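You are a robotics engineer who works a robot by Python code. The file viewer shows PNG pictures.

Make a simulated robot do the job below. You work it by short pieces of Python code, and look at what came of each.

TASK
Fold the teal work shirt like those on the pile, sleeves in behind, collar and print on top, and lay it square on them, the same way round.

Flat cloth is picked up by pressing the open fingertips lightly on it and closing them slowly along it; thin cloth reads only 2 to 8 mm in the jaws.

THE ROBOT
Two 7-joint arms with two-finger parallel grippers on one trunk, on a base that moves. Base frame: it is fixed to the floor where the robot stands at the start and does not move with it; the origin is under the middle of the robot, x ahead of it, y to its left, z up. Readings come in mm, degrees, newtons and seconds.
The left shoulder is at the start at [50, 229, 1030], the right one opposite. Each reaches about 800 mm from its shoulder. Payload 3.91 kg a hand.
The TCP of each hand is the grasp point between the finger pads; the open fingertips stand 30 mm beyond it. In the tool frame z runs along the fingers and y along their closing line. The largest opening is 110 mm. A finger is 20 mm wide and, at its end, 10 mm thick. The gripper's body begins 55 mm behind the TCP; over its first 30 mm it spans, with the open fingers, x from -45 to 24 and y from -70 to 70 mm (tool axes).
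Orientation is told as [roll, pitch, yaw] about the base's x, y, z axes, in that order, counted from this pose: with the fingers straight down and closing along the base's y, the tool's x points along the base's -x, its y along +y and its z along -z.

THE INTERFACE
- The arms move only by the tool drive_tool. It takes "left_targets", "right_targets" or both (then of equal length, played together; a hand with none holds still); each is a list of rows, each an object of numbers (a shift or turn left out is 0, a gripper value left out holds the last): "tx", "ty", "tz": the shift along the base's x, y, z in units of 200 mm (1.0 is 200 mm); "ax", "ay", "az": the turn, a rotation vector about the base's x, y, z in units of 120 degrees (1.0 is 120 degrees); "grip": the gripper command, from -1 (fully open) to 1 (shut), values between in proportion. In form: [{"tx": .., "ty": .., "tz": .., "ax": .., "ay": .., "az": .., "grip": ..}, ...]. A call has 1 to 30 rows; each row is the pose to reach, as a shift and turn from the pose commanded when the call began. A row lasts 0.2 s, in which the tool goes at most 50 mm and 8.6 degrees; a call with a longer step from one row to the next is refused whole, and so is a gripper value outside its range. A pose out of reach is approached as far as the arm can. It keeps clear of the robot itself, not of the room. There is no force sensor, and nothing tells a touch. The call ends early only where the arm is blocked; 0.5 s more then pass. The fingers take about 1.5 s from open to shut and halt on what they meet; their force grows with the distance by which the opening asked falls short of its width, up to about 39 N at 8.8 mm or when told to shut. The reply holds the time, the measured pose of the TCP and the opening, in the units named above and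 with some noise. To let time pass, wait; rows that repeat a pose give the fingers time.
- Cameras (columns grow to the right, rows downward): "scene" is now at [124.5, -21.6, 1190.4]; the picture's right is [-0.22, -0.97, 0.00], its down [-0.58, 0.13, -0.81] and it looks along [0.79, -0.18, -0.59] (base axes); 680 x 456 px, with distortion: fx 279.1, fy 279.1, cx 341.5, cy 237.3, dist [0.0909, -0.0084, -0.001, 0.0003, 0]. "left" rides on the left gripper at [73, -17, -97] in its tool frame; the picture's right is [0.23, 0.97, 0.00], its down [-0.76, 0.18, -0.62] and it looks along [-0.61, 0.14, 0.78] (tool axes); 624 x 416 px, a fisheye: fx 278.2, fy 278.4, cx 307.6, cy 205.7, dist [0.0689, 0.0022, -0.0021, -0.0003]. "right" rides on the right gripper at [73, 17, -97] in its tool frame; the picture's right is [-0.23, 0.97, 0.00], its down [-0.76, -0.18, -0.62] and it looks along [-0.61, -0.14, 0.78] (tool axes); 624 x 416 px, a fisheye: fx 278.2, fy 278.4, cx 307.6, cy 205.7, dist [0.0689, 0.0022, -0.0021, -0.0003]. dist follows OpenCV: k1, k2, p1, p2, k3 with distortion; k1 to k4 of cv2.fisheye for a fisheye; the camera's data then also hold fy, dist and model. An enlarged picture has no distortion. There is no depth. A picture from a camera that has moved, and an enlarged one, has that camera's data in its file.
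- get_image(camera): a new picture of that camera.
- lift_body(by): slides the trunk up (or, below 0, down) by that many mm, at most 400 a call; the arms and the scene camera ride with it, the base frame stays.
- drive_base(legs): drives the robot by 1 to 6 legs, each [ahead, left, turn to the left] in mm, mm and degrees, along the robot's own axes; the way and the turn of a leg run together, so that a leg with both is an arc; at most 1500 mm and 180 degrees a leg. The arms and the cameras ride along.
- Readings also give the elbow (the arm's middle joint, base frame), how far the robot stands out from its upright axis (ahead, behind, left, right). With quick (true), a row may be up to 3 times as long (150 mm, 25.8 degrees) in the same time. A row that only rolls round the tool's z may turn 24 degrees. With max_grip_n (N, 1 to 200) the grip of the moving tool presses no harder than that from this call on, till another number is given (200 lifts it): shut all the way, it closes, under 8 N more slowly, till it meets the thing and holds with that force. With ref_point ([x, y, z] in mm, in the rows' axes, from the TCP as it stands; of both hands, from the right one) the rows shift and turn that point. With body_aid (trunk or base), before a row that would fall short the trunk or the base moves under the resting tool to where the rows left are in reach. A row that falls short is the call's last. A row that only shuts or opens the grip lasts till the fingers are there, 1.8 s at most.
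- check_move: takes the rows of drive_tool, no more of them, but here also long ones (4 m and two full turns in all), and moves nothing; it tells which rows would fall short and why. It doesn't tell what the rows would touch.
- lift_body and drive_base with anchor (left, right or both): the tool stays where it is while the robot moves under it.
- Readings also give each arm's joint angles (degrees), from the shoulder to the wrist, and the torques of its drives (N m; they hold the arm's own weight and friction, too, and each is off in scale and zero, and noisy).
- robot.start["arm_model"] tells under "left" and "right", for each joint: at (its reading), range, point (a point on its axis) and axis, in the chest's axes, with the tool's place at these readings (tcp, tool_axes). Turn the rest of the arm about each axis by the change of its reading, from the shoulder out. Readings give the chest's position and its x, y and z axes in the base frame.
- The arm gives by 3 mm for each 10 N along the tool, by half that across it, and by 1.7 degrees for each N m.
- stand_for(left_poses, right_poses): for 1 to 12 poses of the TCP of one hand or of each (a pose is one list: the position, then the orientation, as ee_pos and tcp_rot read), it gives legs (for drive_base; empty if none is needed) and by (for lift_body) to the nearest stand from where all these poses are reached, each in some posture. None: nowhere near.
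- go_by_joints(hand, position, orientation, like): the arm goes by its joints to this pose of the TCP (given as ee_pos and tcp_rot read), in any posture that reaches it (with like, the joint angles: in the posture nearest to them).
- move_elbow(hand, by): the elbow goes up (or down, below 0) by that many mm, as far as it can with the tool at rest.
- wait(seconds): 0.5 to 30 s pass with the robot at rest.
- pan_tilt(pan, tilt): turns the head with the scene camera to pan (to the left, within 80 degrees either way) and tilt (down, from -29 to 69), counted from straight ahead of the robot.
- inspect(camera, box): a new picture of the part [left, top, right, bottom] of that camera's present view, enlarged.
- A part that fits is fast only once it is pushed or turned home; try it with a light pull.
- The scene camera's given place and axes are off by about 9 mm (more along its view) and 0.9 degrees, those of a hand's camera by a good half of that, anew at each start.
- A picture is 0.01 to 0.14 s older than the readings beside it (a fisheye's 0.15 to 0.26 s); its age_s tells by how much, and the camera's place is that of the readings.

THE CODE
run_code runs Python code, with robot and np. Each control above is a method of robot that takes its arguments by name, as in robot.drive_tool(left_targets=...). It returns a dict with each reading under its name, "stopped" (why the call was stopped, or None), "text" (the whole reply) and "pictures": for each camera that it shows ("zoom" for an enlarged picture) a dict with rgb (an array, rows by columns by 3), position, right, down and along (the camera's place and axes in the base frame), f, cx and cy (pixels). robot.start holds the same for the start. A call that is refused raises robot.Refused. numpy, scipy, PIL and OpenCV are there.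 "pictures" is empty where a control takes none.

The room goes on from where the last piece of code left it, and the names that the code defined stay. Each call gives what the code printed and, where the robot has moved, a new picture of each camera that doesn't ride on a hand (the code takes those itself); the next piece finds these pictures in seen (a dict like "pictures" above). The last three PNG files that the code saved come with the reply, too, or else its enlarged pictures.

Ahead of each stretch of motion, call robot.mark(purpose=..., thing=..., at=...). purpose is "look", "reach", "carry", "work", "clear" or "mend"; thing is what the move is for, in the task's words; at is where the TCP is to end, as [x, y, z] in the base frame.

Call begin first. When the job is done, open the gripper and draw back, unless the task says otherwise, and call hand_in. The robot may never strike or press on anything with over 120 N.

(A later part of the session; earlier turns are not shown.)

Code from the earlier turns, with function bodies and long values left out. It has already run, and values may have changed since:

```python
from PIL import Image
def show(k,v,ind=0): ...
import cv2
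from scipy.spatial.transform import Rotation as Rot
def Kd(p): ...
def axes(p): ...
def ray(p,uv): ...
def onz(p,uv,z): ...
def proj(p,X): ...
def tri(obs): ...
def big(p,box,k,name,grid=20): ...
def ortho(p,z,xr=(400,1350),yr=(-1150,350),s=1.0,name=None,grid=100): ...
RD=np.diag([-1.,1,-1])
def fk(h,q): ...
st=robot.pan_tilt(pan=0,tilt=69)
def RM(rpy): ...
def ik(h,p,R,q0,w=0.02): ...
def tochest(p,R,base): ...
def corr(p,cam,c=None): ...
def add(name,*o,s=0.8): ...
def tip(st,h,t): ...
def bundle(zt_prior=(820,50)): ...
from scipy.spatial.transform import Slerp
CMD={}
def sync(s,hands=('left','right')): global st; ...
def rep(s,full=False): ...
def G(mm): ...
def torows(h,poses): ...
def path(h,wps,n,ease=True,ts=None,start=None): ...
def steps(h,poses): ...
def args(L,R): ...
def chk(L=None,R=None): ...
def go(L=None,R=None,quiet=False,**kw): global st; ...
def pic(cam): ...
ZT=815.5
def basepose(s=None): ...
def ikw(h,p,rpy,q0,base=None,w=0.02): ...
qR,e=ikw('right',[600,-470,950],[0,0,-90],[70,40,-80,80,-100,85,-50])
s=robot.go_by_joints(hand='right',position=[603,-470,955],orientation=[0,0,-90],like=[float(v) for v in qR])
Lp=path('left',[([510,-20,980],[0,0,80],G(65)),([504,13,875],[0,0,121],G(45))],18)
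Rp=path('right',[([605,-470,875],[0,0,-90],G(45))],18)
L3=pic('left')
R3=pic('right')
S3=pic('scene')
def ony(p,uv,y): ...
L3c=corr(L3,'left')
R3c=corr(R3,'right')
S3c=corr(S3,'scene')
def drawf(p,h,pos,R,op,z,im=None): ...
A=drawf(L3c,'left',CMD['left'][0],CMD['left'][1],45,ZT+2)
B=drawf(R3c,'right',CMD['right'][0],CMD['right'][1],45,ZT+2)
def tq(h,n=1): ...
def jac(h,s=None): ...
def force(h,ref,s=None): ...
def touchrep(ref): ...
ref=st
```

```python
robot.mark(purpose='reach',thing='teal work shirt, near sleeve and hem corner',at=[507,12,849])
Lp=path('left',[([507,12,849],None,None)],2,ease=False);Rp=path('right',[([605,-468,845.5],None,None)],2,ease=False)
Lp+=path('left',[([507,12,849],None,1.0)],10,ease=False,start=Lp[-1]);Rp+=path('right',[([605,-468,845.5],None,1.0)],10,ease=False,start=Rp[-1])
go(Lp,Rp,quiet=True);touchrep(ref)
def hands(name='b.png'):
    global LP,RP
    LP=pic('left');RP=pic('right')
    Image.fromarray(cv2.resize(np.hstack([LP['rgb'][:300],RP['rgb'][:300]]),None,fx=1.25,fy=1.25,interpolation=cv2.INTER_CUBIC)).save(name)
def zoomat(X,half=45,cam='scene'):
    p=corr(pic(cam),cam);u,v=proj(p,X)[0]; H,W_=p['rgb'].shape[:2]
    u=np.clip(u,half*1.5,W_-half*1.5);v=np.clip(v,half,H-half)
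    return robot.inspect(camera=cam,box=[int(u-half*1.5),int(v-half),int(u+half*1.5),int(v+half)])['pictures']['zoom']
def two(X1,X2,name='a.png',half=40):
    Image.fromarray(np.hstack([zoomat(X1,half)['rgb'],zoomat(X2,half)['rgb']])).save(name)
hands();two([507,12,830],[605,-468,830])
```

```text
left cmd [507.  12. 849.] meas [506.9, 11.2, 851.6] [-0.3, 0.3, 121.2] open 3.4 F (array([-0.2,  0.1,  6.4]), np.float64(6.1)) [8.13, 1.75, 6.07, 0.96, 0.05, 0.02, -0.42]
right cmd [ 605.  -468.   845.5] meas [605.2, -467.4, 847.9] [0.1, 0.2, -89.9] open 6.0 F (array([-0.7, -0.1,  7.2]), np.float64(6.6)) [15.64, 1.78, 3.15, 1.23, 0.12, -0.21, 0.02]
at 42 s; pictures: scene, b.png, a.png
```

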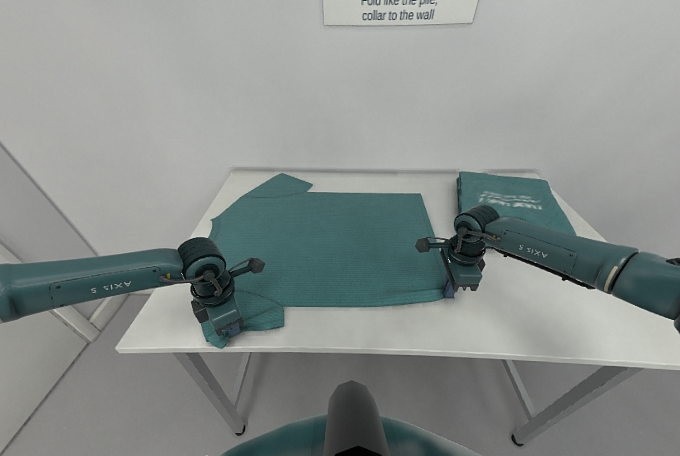

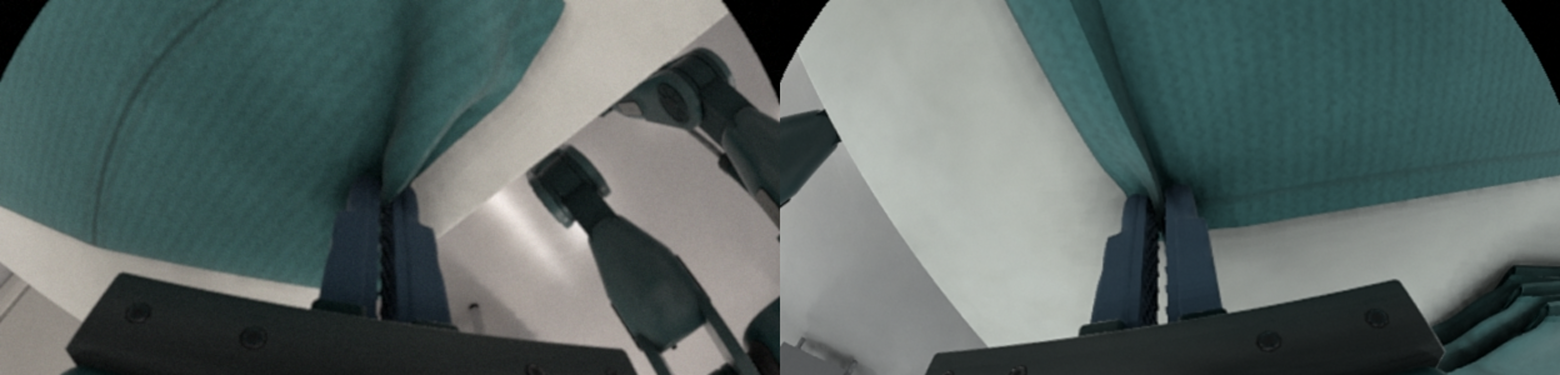

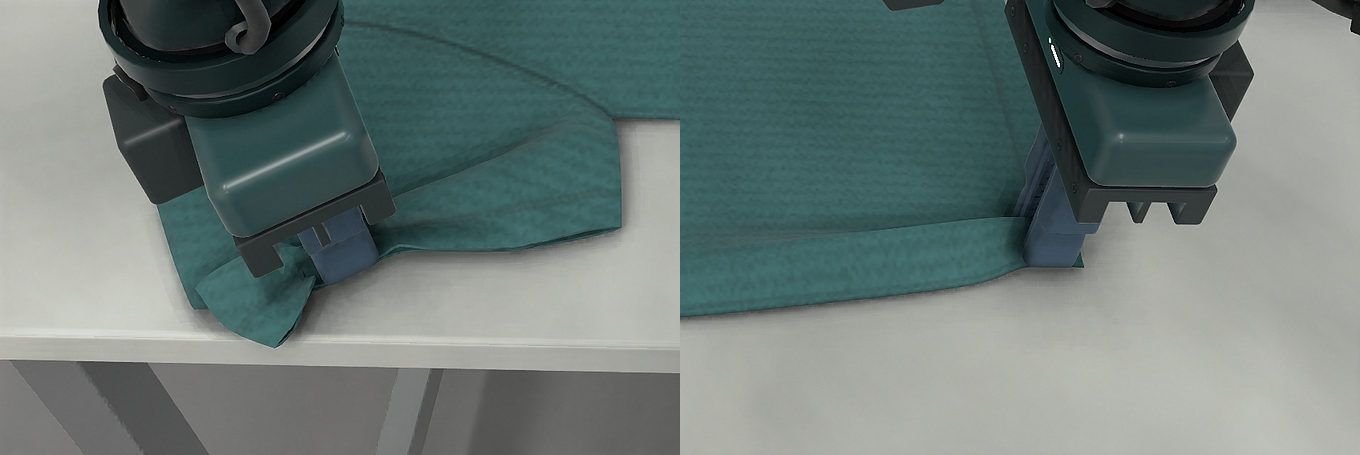

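```python
def top(name='a.png',z=None,xr=(400,1250),yr=(-1000,300),s=1.0):
    global SP
    SP=corr(pic('scene'),'scene'); return ortho(SP,ZT+4 if z is None else z,xr=xr,yr=yr,s=s,name=name)
robot.mark(purpose='work',thing='teal work shirt, slide it into reach for the side folds',at=[345,17,872])
Lp=path('left',[([492,13,864],[0,0,119],None),([345,17,872],[0,0,112],None)],12)
Rp=path('right',[([590,-468,860],None,None),([443,-468,868],None,None)],12)
chk(Lp,Rp);go(Lp,Rp)
top(xr=(300,1250));hands()
```

```text
[(np.float64(18.9), np.float64(1.2)), (np.float64(18.8), np.float64(0.0))] every row is in reach
t 45.1 stopped None base [74.8, -221.1, 0.5] chest [71.3, -220.9, 1228.7] out [430.0, 300.0, 570.0, 550.0]
  left [344.8, 17.0, 872.4] [0.2, 0.0, 112.1] open 3.4 q [64.1, 66.0, -101.8, 133.2, -123.1, 72.6, 5.4] elb [247.9, 283.9, 1161.8]
  right [442.2, -468.4, 866.9] [0.2, 0.4, -89.9] open 3.8 q [57.6, 59.1, -85.0, 114.5, -114.9, 76.0, -32.3] elb [272.0, -704.9, 1136.1]
at 45 s; pictures: scene, a.png, b.png
```

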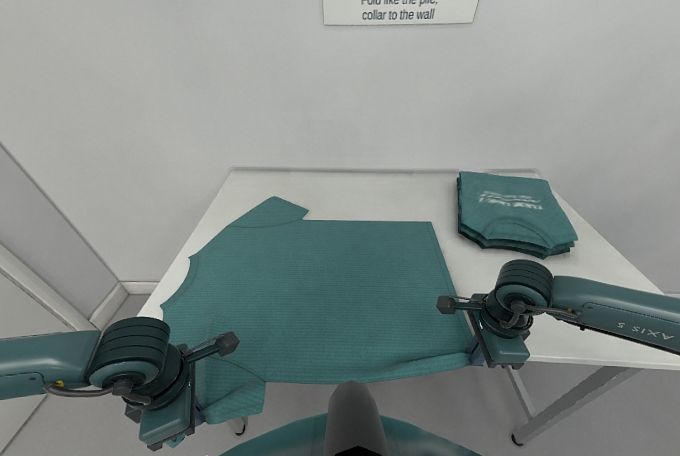

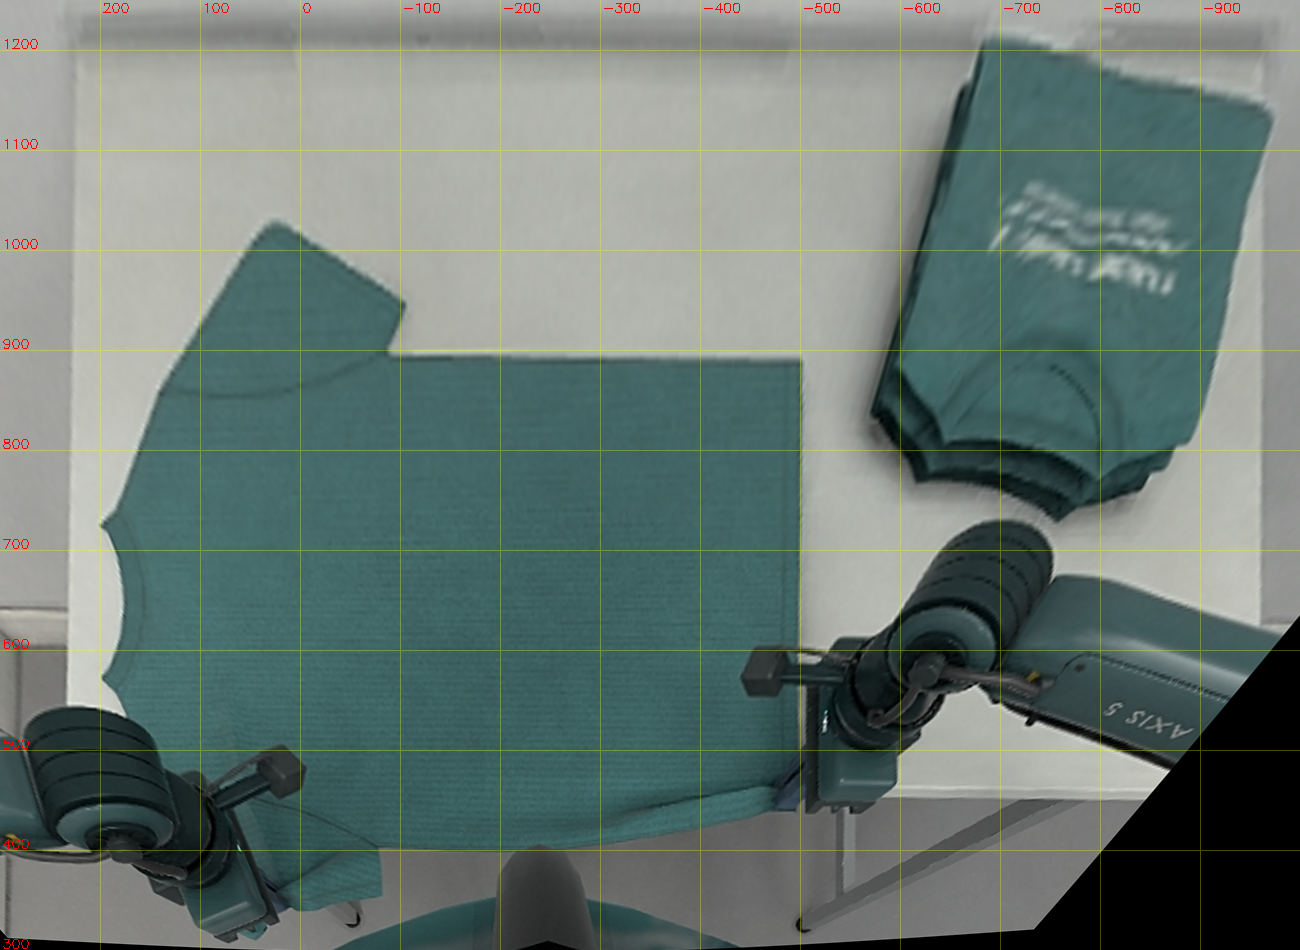

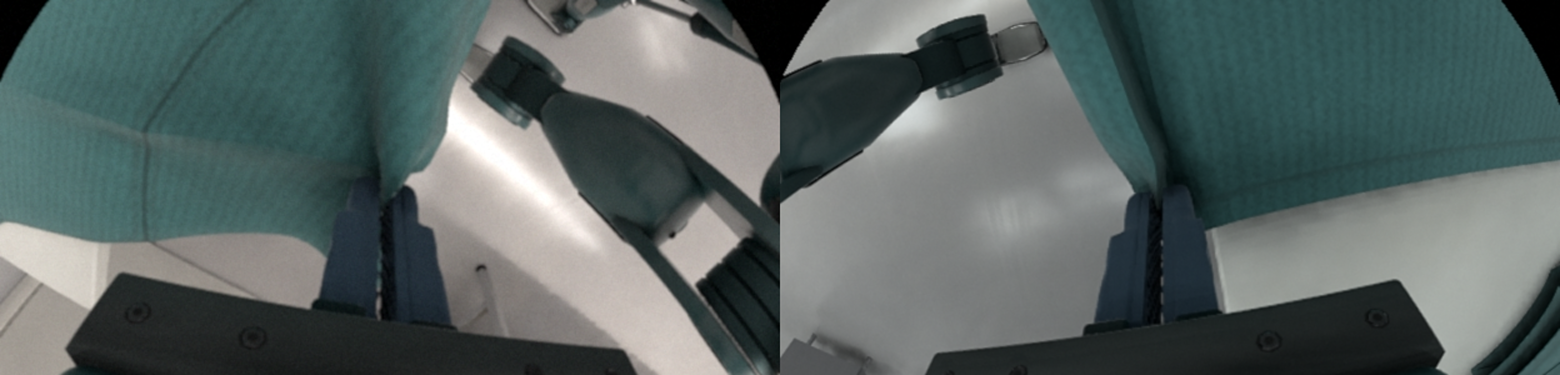

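```python
Lc=corr(LP,'left');Rc=corr(RP,'right')
A=np.ascontiguousarray(LP['rgb']).copy();B=np.ascontiguousarray(RP['rgb']).copy()
A=(255*(A/255.)**.65).astype(np.uint8);B=(255*(B/255.)**.65).astype(np.uint8)
bx,by=st['chest position'][:2]
for im,p in ((A,Lc),(B,Rc)):
    for dx,col in ((50,(255,0,0)),(100,(255,255,0)),(150,(0,255,0)),(200,(0,128,255))):
        for yy in (0,):
            uv=proj(p,[[bx+dx,by+yy,z] for z in range(0,900,50)]); cv2.polylines(im,[uv.astype(np.int32)],False,col,1)
        uv=proj(p,[[bx+dx,by+yy,800] for yy in range(-200,201,25)]); cv2.polylines(im,[uv.astype(np.int32)],False,col,1)
Image.fromarray(cv2.resize(np.vstack([A,B]),None,fx=1.5,fy=1.5,interpolation=cv2.INTER_CUBIC)).save('a.png')
# virtual probe of the body front at table height
for z in (830,900):
    W=[(np.array([x,by,z+30.]),RM([0,35,-130]),1) for x in range(400,120,-20)]
    print(z,robot.check_move(right_targets=torows('right',W))['text'])
```

```text
830 right hand would fall short: row 3, 4, 5, 6, 7, 8, 9, 10, 11, 12, 13, 14 (row 3: joint 5 at its end (1 is at the shoulder); short by 15.0 mm and 0.0 degrees; no clear posture reaches the last pose from here; it does with the base 0.0 mm ahead and 200.0 to the left; with body_aid the robot looks for a place from which the rows are in reach)
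900 right hand would fall short: row 6, 7, 8, 9, 10, 11, 12, 13, 14 (row 6: the arm would meet the robot's body; short by 4.0 mm and 0.0 degrees; no clear posture reaches the last pose from here; it does with the base -200.0 mm ahead and 0.0 to the left; with body_aid the robot looks for a place from which the rows are in reach)
at 45 s; pictures: scene, a.png
```

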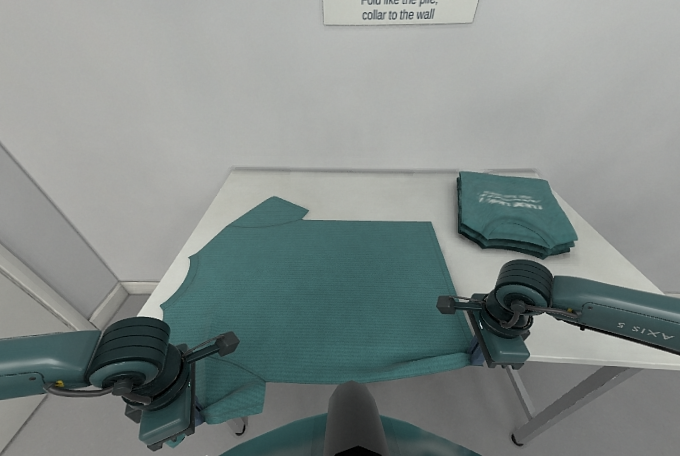

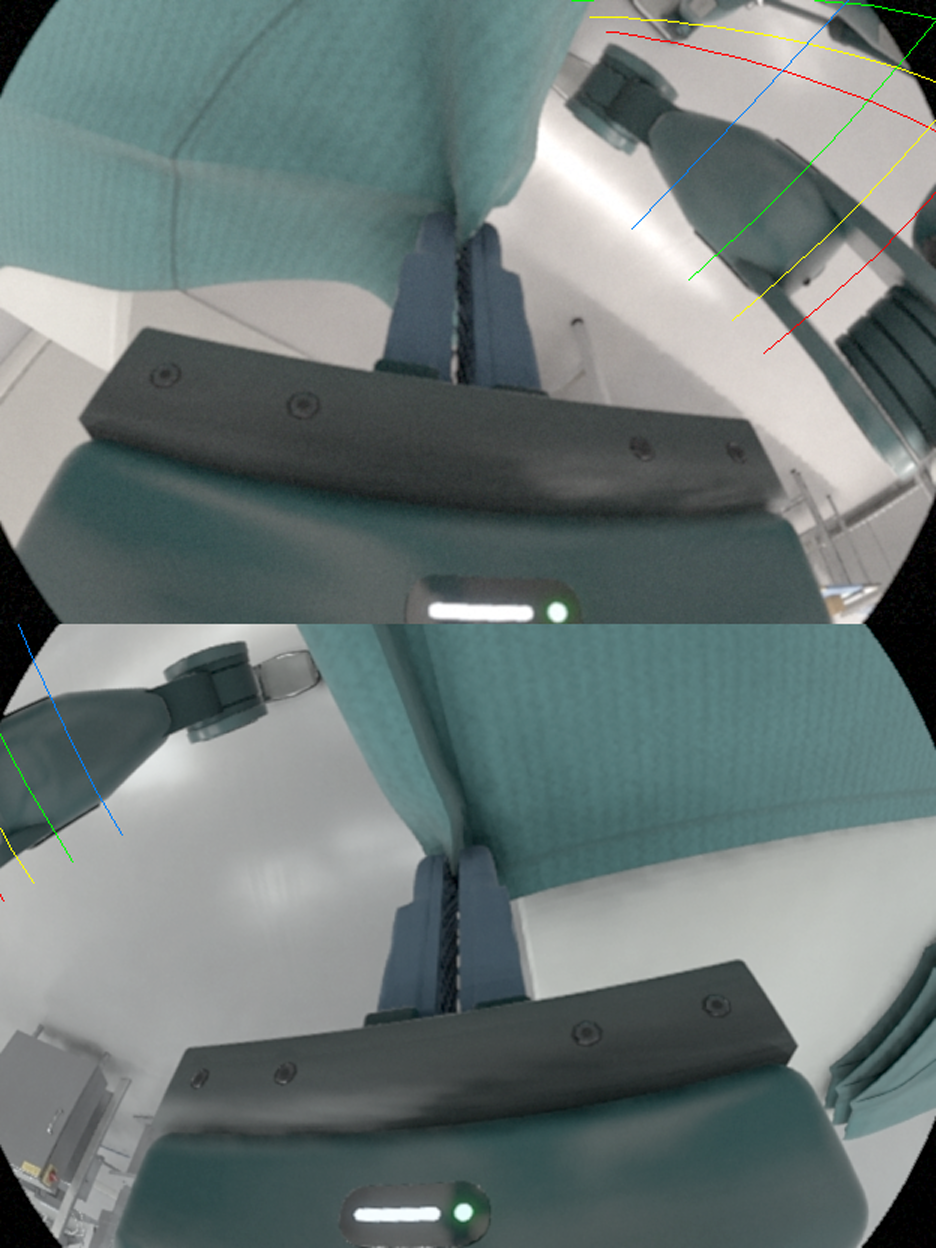

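```python
big(dict(rgb=(255*(L3['rgb']/255.)**.6).astype(np.uint8)),(380,0,624,400),2.5,'a.png',20)
big(dict(rgb=(255*(LP['rgb']/255.)**.6).astype(np.uint8)),(360,0,624,400),2.5,'b.png',20)
for n,a_,b_ in (('ankle',(450,140),(413,65)),('w1',(525,263),(523,195)),('w2',(556,245),(565,155)),('hipmotor',(545,300),(559,230)),('pelvis',(590,255),(609,153)),('thigh top',(568,358),(605,315))):
    X,e=tri([(L3c,a_),(Lc,b_)]);print(n,X-[bx,by,0],e)
```

```text
ankle [119.09 133.25 477.98] [0.2, 0.2]
w1 [-21.82 155.03 718.85] [4.6, 4.6]
w2 [  0.78  89.73 734.12] [1.4, 1.4]
hipmotor [ -0.33 154.99 803.8 ] [0.2, 0.2]
pelvis [ 28.47  63.84 793.02] [0.4, 0.4]
thigh top [-115.5   161.97  882.46] [1.3, 1.3]
at 45 s; pictures: a.png, b.png
```

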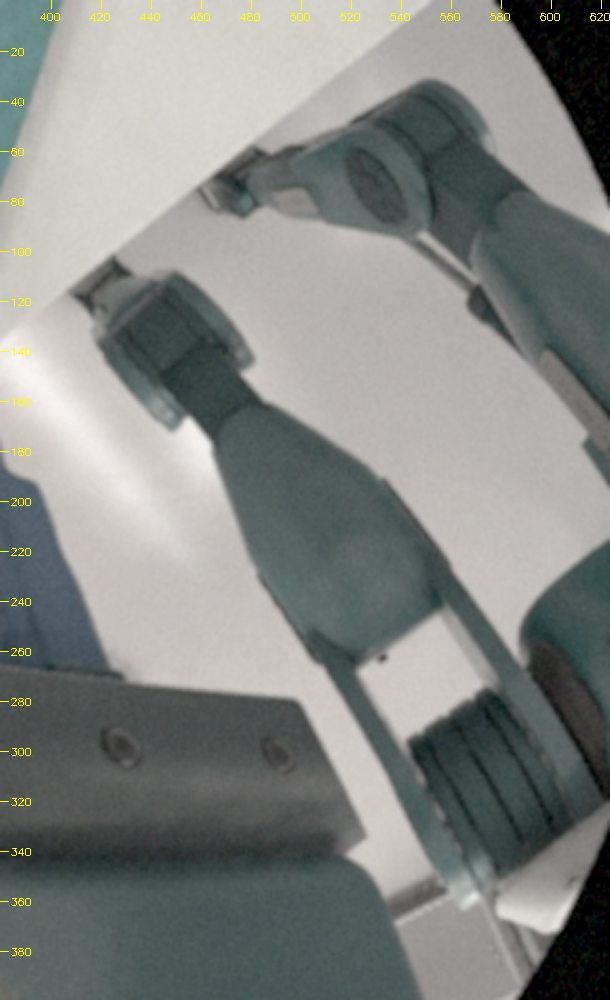

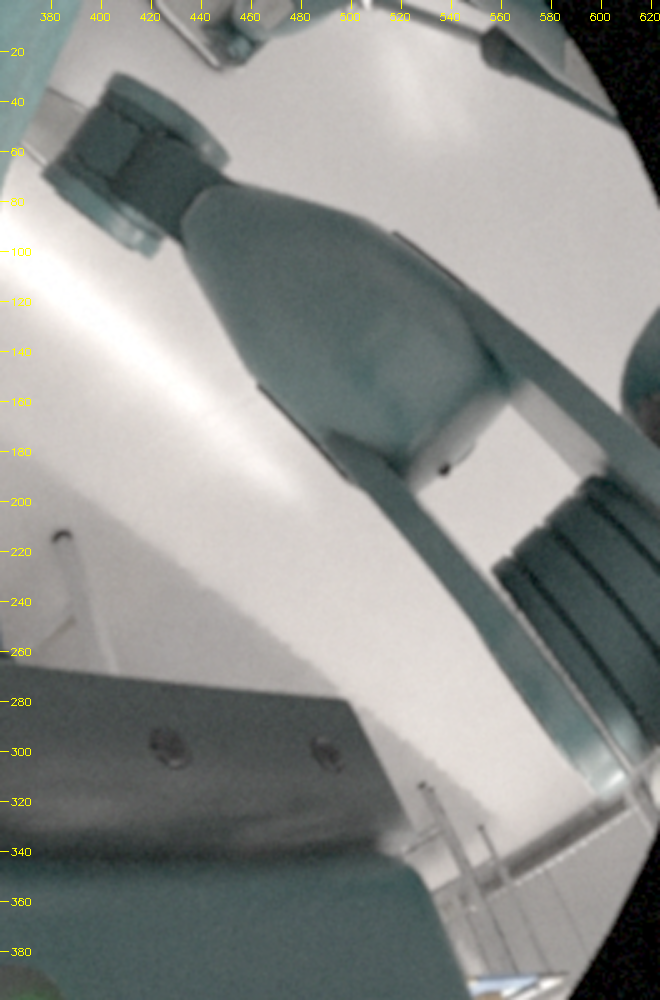

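```python
def arc(h,xf,end,rpy_end,H,n=6,zb=None):
    p0=CMD[h][0];R0_=CMD[h][1];W=[]
    sl=Slerp([0,1],Rot.from_matrix([R0_,RM(rpy_end)]))
    for u in np.arange(1,n+1)/n:
        s=(1-np.cos(np.pi*u))/2
        p=p0+(np.array(end)-p0)*s; p[2]+=H*np.sin(np.pi*u)
        W.append((p,sl(u).as_matrix(),None))
    return W
robot.mark(purpose='work',thing='teal work shirt, fold the near side and sleeve onto the back',at=[685,10,865])
ts=np.linspace(0,1,9)
Lp=path('left',arc('left',515,[685,10,865],[0,0,62],125,8),20,ts=ts)
Rp=path('right',arc('right',510,[577,-471,858],Rot.from_matrix(RM([0,20,0])@RM([0,0,-90])).as_euler('xyz',degrees=True),42,8),20,ts=ts)
chk(Lp,Rp);go(Lp,Rp)
top();hands()
```

```text
[(np.float64(29.3), np.float64(2.7)), (np.float64(11.6), np.float64(1.1))] every row is in reach
t 49.9 stopped None base [74.8, -221.1, 0.5] chest [71.3, -220.8, 1230.4] out [680.0, 300.0, 370.0, 430.0]
  left [685.3, 10.0, 865.3] [-0.3, 0.0, 62.1] open 3.4 q [73.1, 18.7, -91.2, 37.8, -94.7, 73.1, -98.1] elb [407.8, 89.2, 1143.0]
  right [577.2, -470.5, 857.3] [-19.6, 0.1, -89.9] open 3.8 q [66.0, 30.2, -82.5, 57.2, -96.0, 92.3, -63.3] elb [377.0, -588.1, 1119.0]
at 50 s; pictures: scene, a.png, b.png
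```

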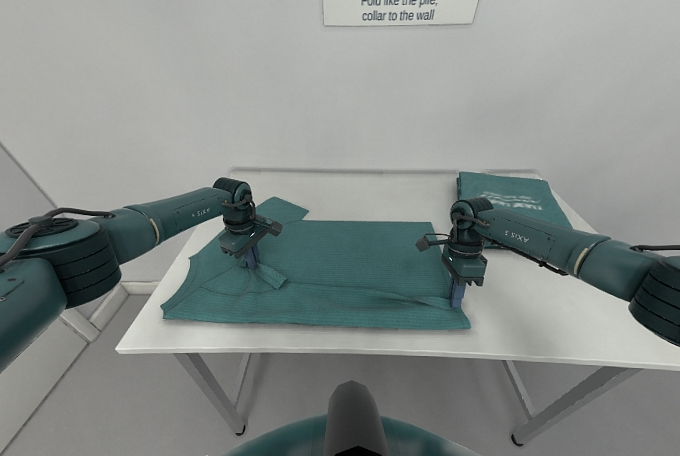

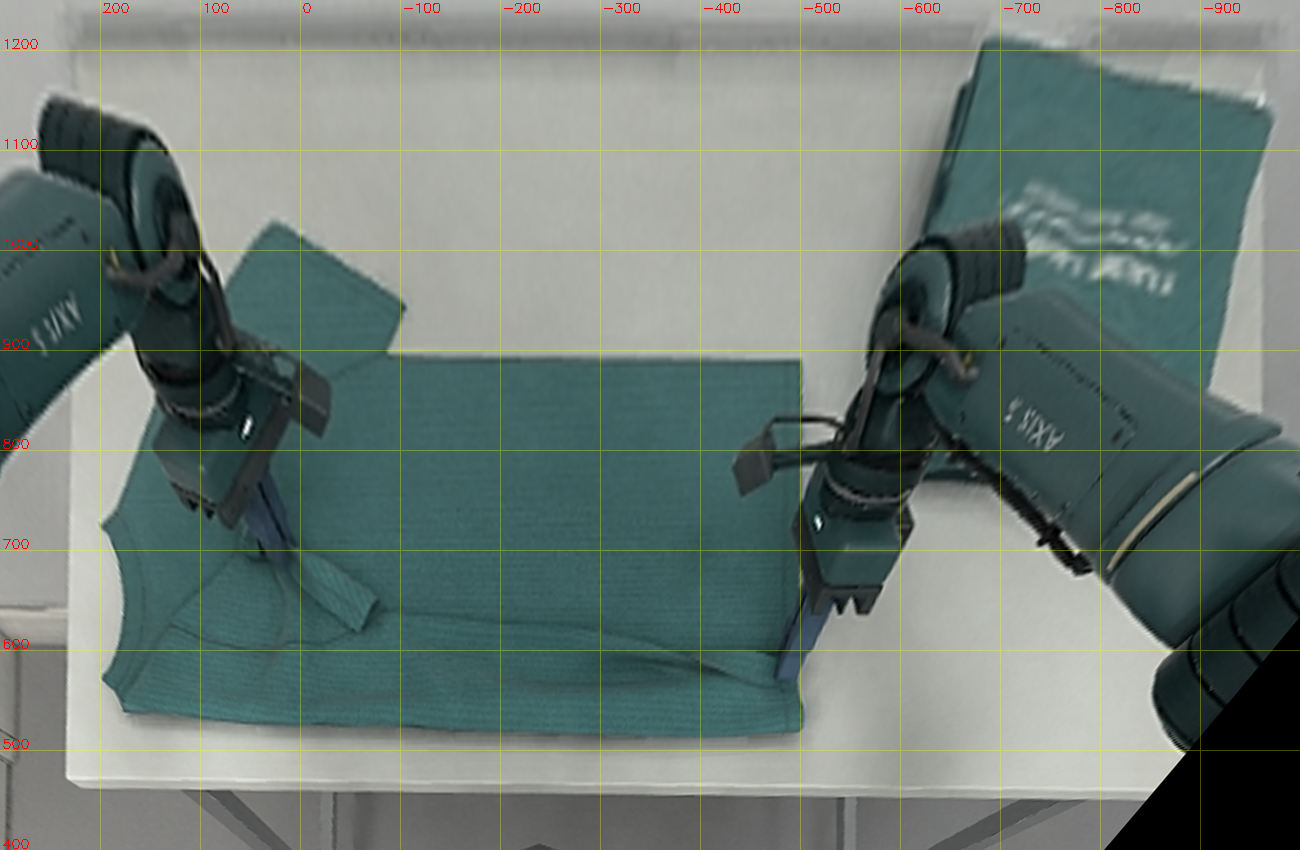

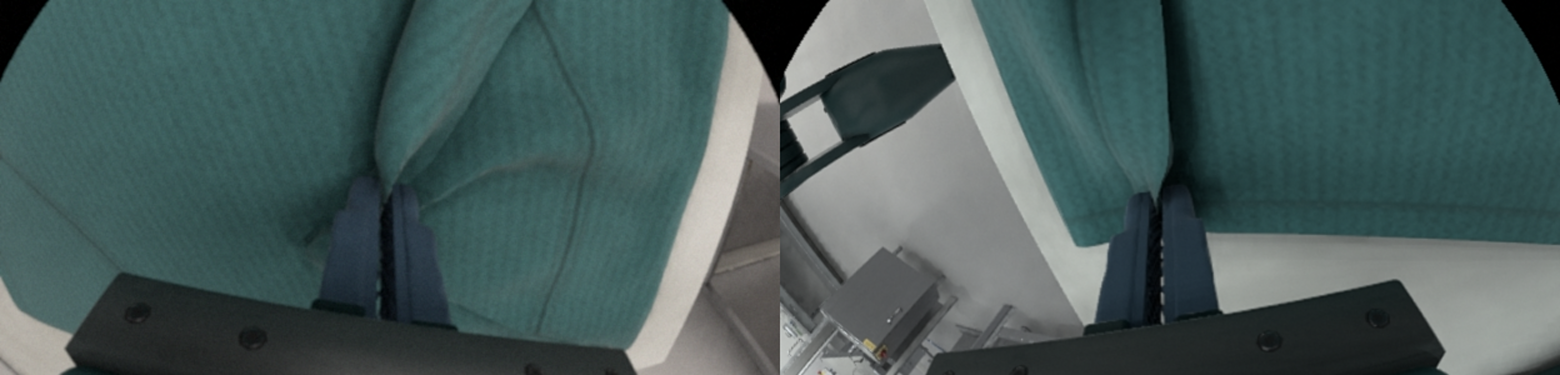

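```python
robot.mark(purpose='work',thing='teal work shirt, straighten the near fold',at=[665,17,864])
go(path('left',[([665,17,864],None,None)],5),path('right',[([573,-470,857],None,None)],5))
top(xr=(450,1050),yr=(-600,300),s=1.5,name='a.png');two([620,60,830],[570,-400,830],'b.png',half=55)
```

```text
t 51.5 stopped None base [74.8, -221.1, 0.5] chest [71.3, -220.7, 1230.4] out [650.0, 300.0, 400.0, 440.0]
  left [664.9, 17.4, 864.3] [0.0, 0.1, 62.2] open 3.4 q [72.9, 24.8, -92.0, 48.8, -95.7, 73.0, -92.9] elb [397.8, 121.2, 1143.9]
  right [573.1, -470.2, 856.2] [-20.0, 0.1, -90.0] open 3.7 q [65.7, 30.6, -82.5, 58.2, -95.9, 92.5, -62.8] elb [375.2, -590.1, 1118.9]
at 52 s; pictures: scene, a.png, b.png
```

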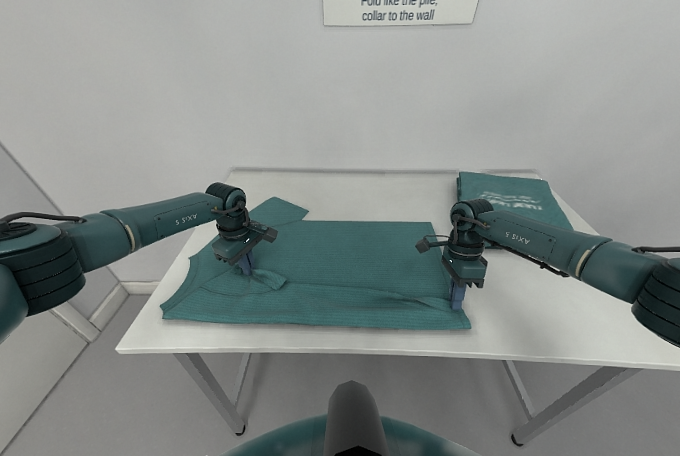

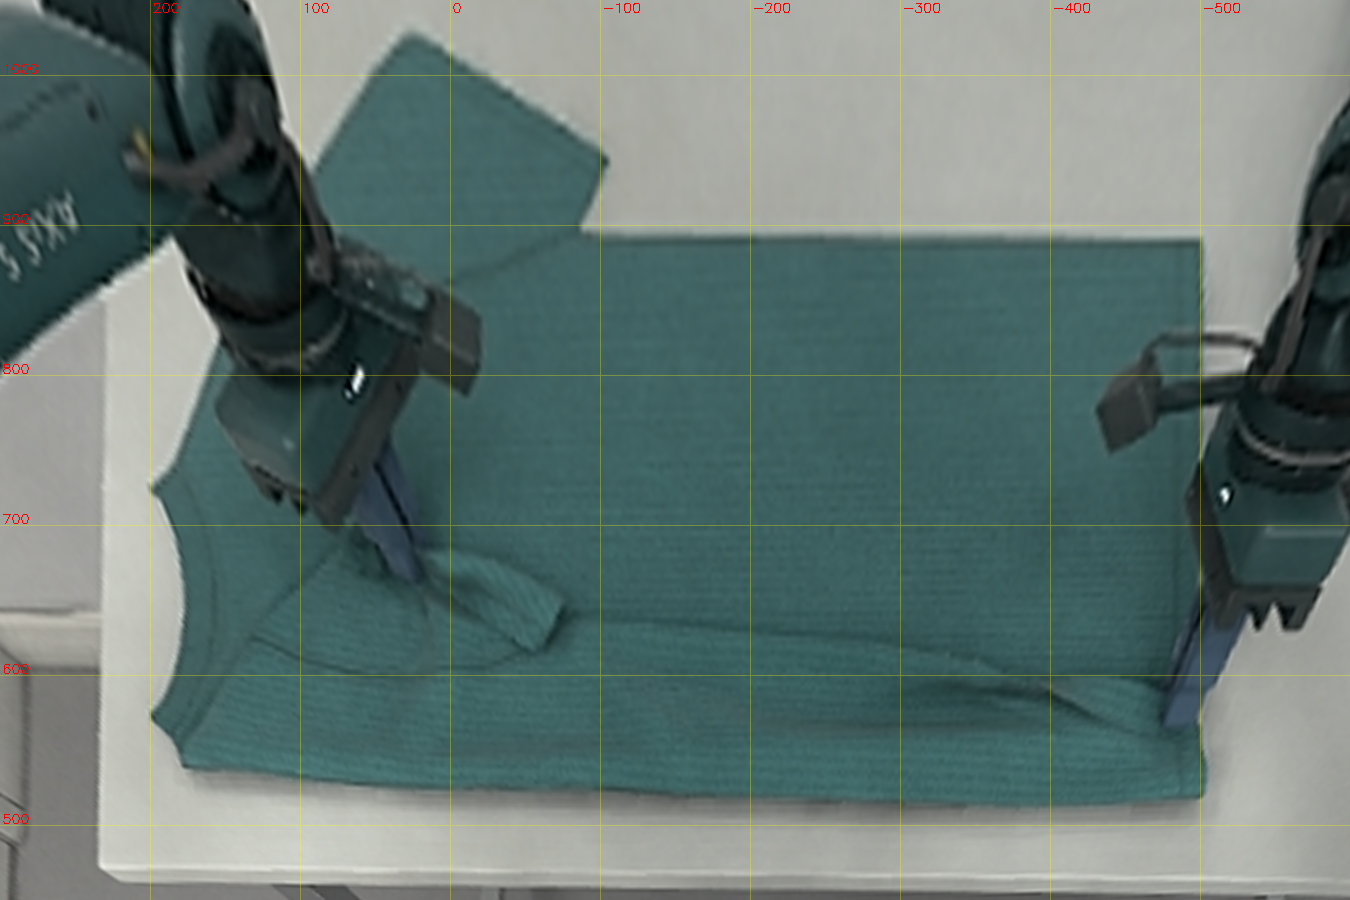

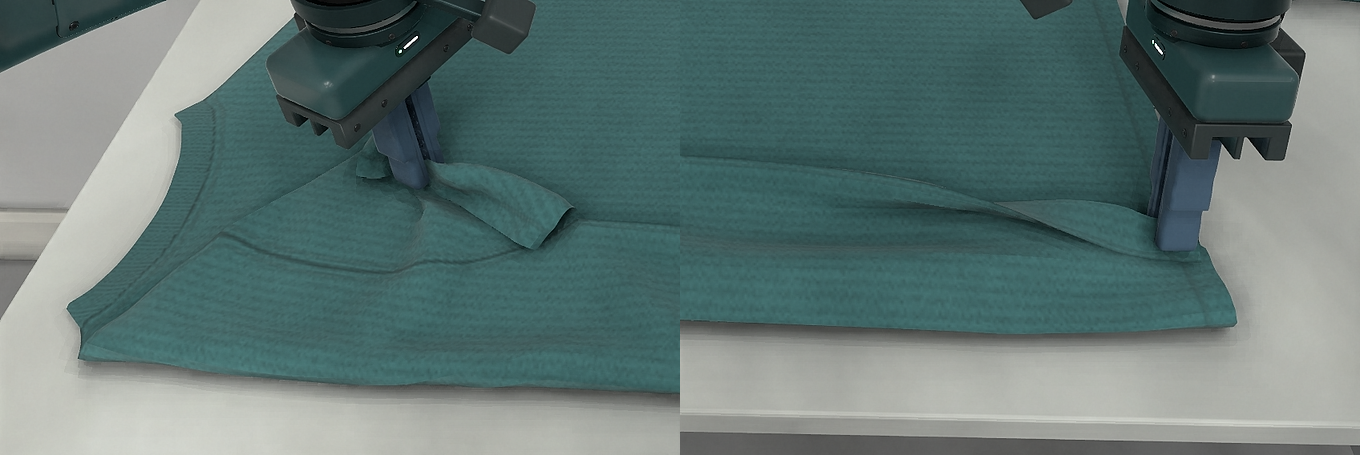

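```python
robot.mark(purpose='clear',thing='teal work shirt, let go of the near side',at=[672,13,866])
go(path('left',[([672,13,866],None,G(34))],4,ease=False),path('right',[([580,-470,859],None,G(34))],4,ease=False))
two([620,60,830],[570,-400,830],'b.png',half=55);hands('c.png')
```

```text
t 52.8 stopped None base [74.8, -221.1, 0.5] chest [71.5, -220.9, 1230.4] out [660.0, 300.0, 390.0, 430.0]
  left [672.8, 12.7, 866.2] [0.1, 0.2, 62.2] open 34.4 q [73.1, 22.5, -91.7, 44.9, -95.3, 73.4, -94.5] elb [401.9, 109.1, 1143.9]
  right [579.9, -469.8, 858.7] [-20.0, 0.1, -89.9] open 33.8 q [66.3, 29.4, -82.5, 55.9, -95.8, 92.8, -63.9] elb [378.8, -584.0, 1120.1]
at 53 s; pictures: scene, b.png, c.png
```

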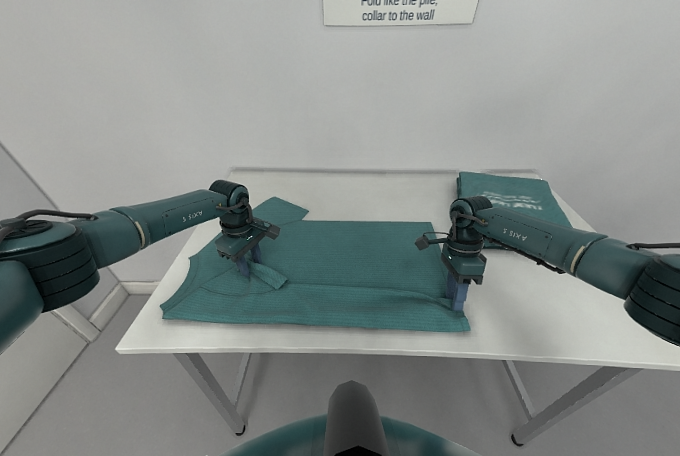

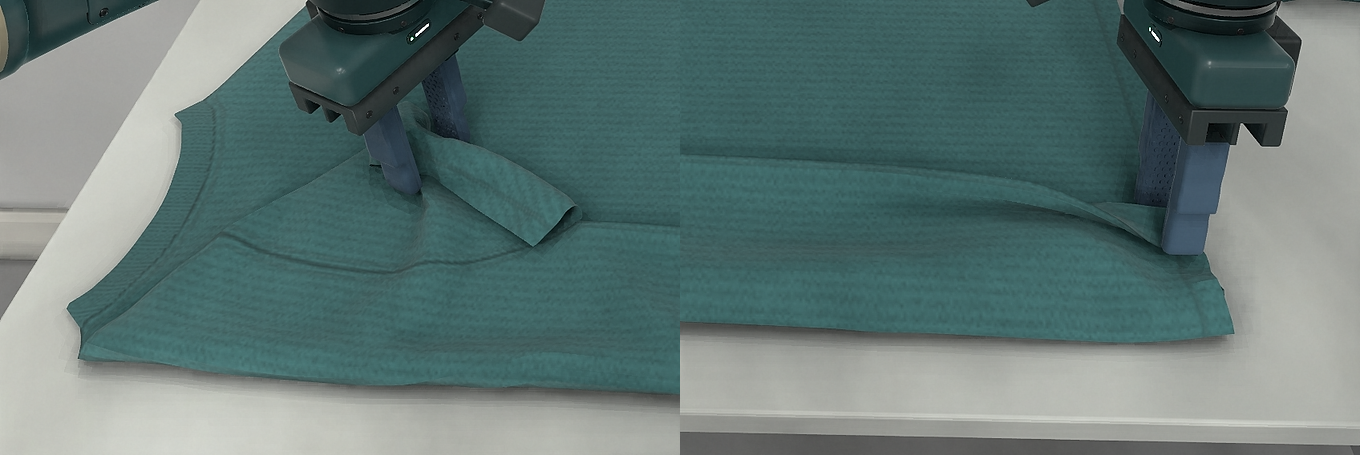

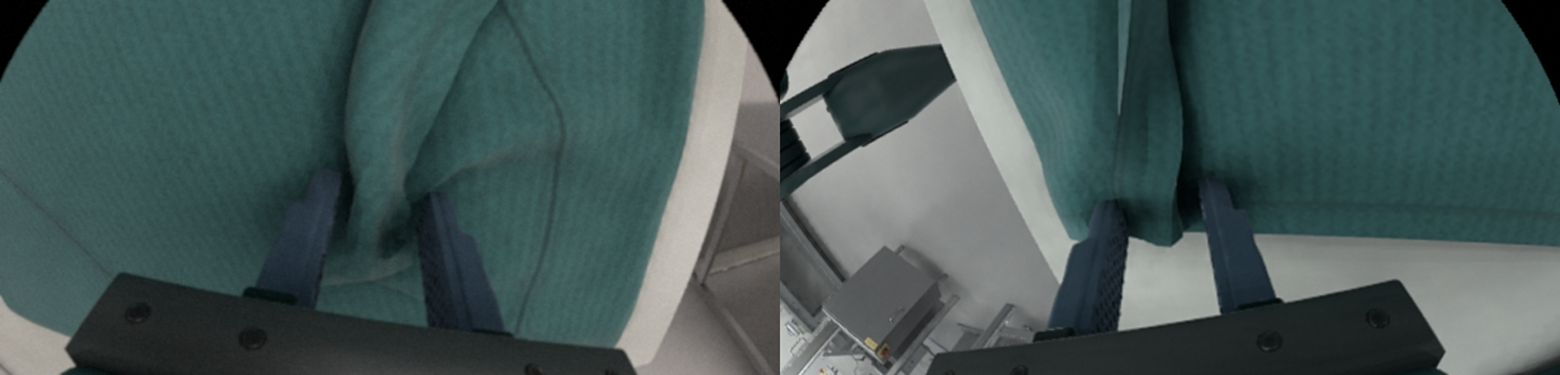

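```python
robot.mark(purpose='clear',thing='teal work shirt, brush the curled edges flat on the way out',at=[735,-20,930])
RL=RM([0,-22,0])@RM([0,0,62])
Lp=path('left',[([720,-12,866],RL,None),([735,-18,885],RM([0,-27,0])@RM([0,0,62]),None),([730,-15,935],RM([0,-27,0])@RM([0,0,62]),G(40))],13,ts=[0,.55,.75,1])
Rp=path('right',[([630,-470,860],RM([0,5,0])@RM([0,0,-90]),None),([648,-470,880],[0,0,-90],None),([655,-475,935],None,G(40))],13,ts=[0,.55,.75,1])
chk(Lp,Rp)
```

```text
[(np.float64(17.3), np.float64(3.6)), (np.float64(19.3), np.float64(2.4))] every row is in reach
at 53 s; pictures: scene
```

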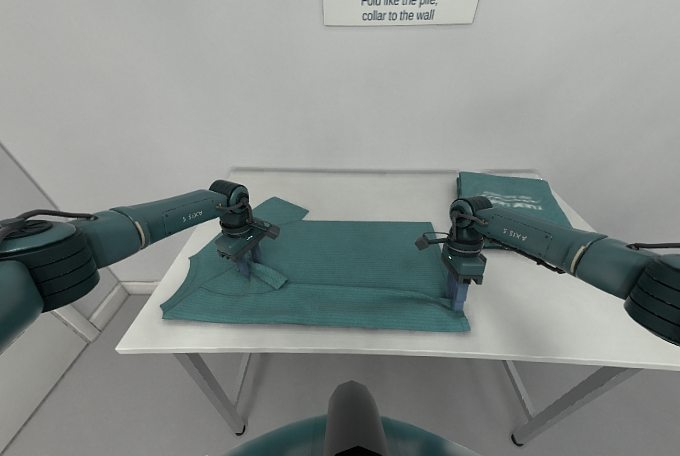

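```python
Lp=path('left',[([718,-11,869],RL,None),([733,-18,887],RM([0,-27,0])@RM([0,0,62]),None),([730,-15,935],RM([0,-27,0])@RM([0,0,62]),G(40))],13,ts=[0,.55,.75,1])
go(Lp,Rp)
top(xr=(450,1050),yr=(-600,300),s=1.5,name='a.png');two([620,60,830],[570,-400,830],'b.png',half=55);hands('c.png')
```

```text
t 56.1 stopped None base [74.8, -221.1, 0.5] chest [71.4, -220.8, 1230.4] out [700.0, 300.0, 430.0, 450.0]
  left [730.1, -15.1, 935.4] [-24.3, -12.3, 64.7] open 40.0 q [78.4, 28.9, -93.8, 64.2, -113.9, 56.2, -74.3] elb [395.9, 141.2, 1173.1]
  right [654.7, -475.4, 934.3] [0.3, 0.2, -89.9] open 39.8 q [73.7, 33.1, -80.1, 62.2, -102.4, 84.1, -61.4] elb [383.0, -601.9, 1158.0]
at 56 s; pictures: scene, a.png, b.png, c.png
```

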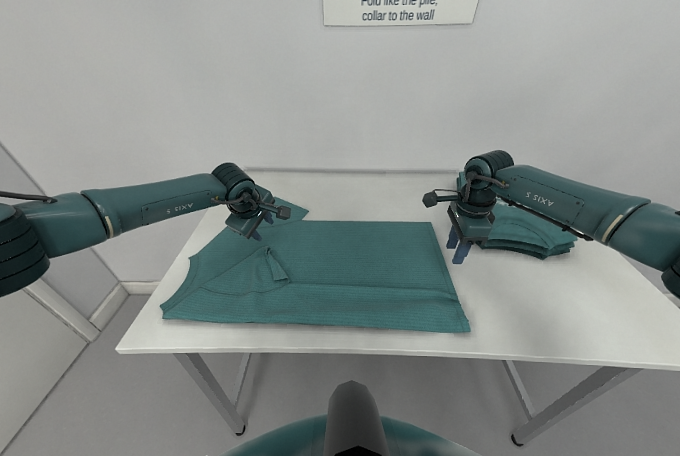

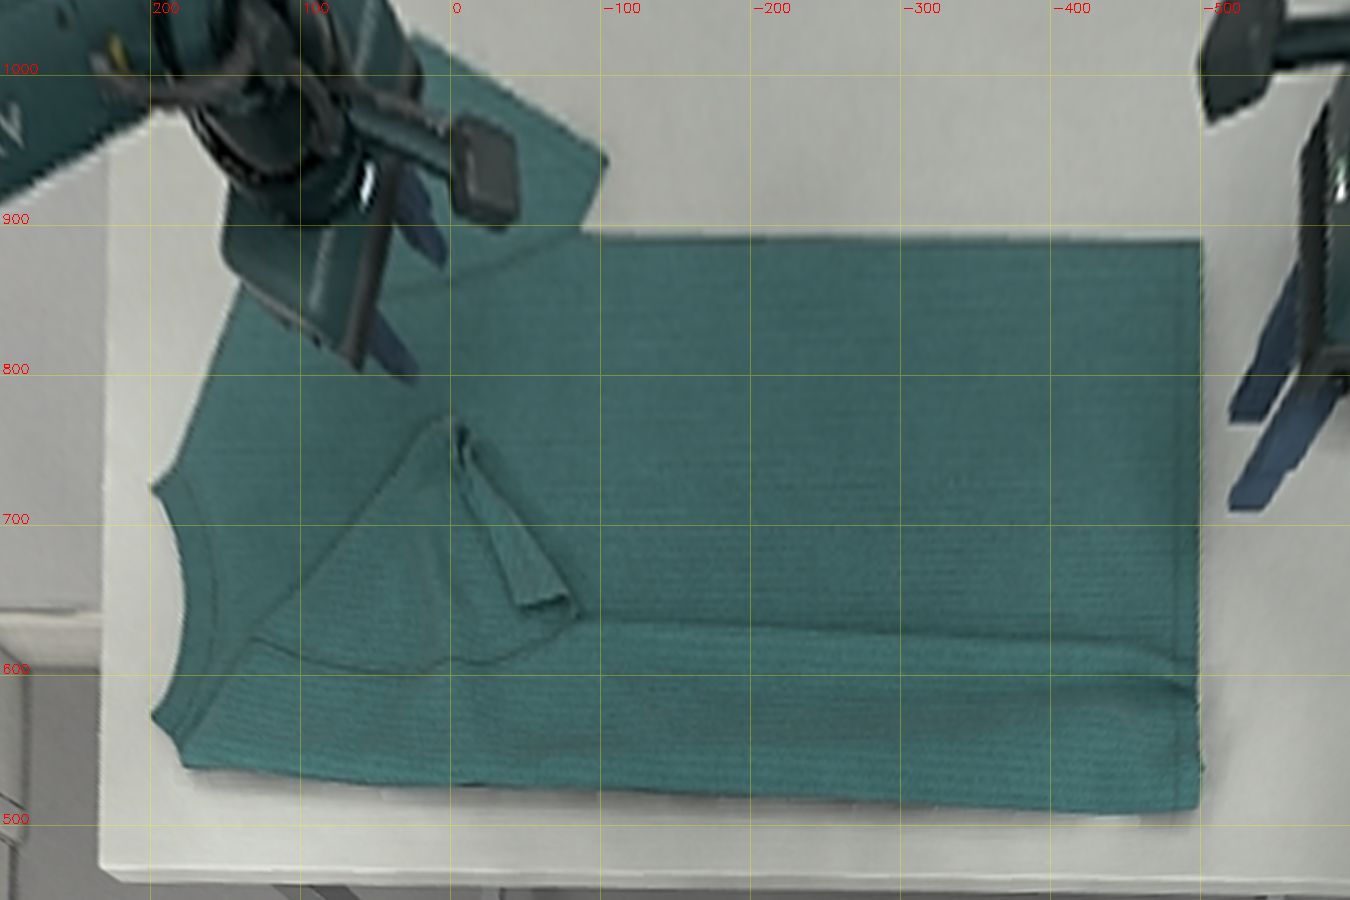

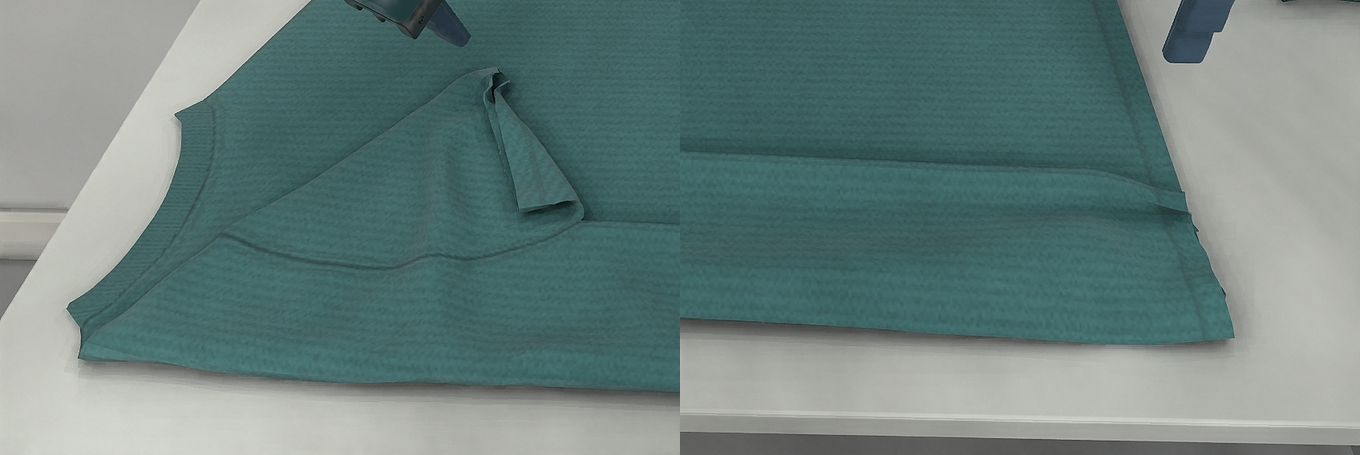

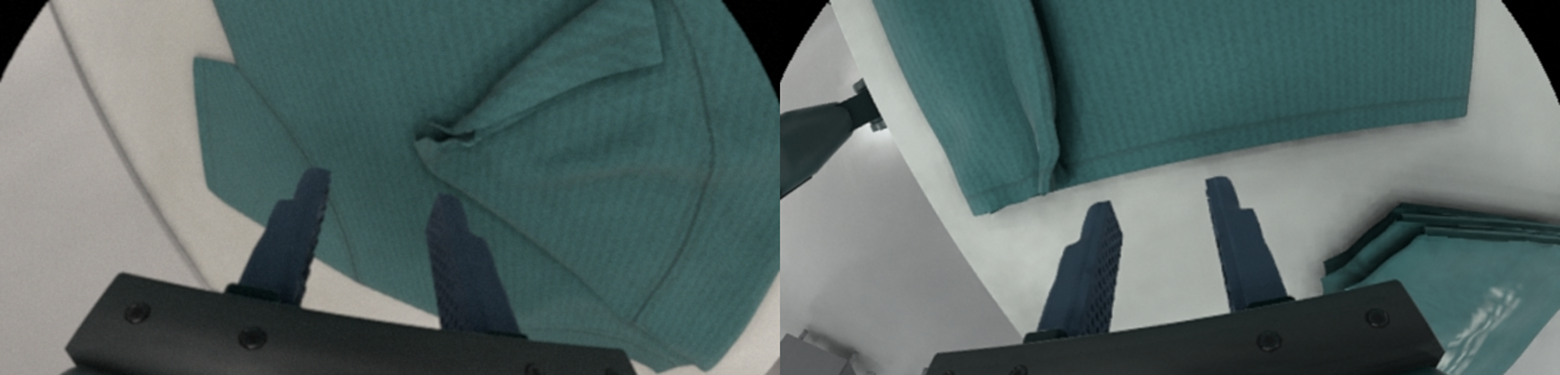

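```python
B=(313,-232,-12,1229)
print(ikw('left',[975,-18,849],[0,0,57],st['left_joint angles'],B),ikw('right',[869,-480,846],[0,0,-90],st['right_joint angles'],B))
robot.mark(purpose='reach',thing='teal work shirt, far sleeve and hem corner',at=[975,-18,880])
s=robot.drive_base(legs=[[241,14,-12.5]]);sync(s);rep(s)
top(xr=(450,1100),yr=(-650,300),s=1.4,name='a.png');hands('c.png')
```

```text
(array([  69.78,   27.45,  -85.54,   32.73,  -95.64,   72.28, -105.55]), np.float64(0.024168629101231597)) (array([  68.41,    9.36,  -83.81,   39.61, -105.77,   75.31,  -70.86]), np.float64(0.013076384459945425))
t 58.2 stopped None base [320.5, -235.3, -12.6] chest [317.8, -234.1, 1230.1] out [700.0, 300.0, 430.0, 450.0]
  left [1006.0, -180.2, 935.2] [-24.3, -12.3, 51.8] open 40.0 q [78.4, 28.9, -93.8, 64.1, -113.9, 56.2, -74.3] elb [714.9, 47.1, 1172.9]
  right [830.1, -611.5, 934.0] [0.3, 0.2, -102.8] open 39.8 q [73.7, 33.0, -80.1, 62.2, -102.5, 84.1, -61.4] elb [537.0, -674.0, 1157.7]
at 58 s; pictures: scene, a.png, c.png
```

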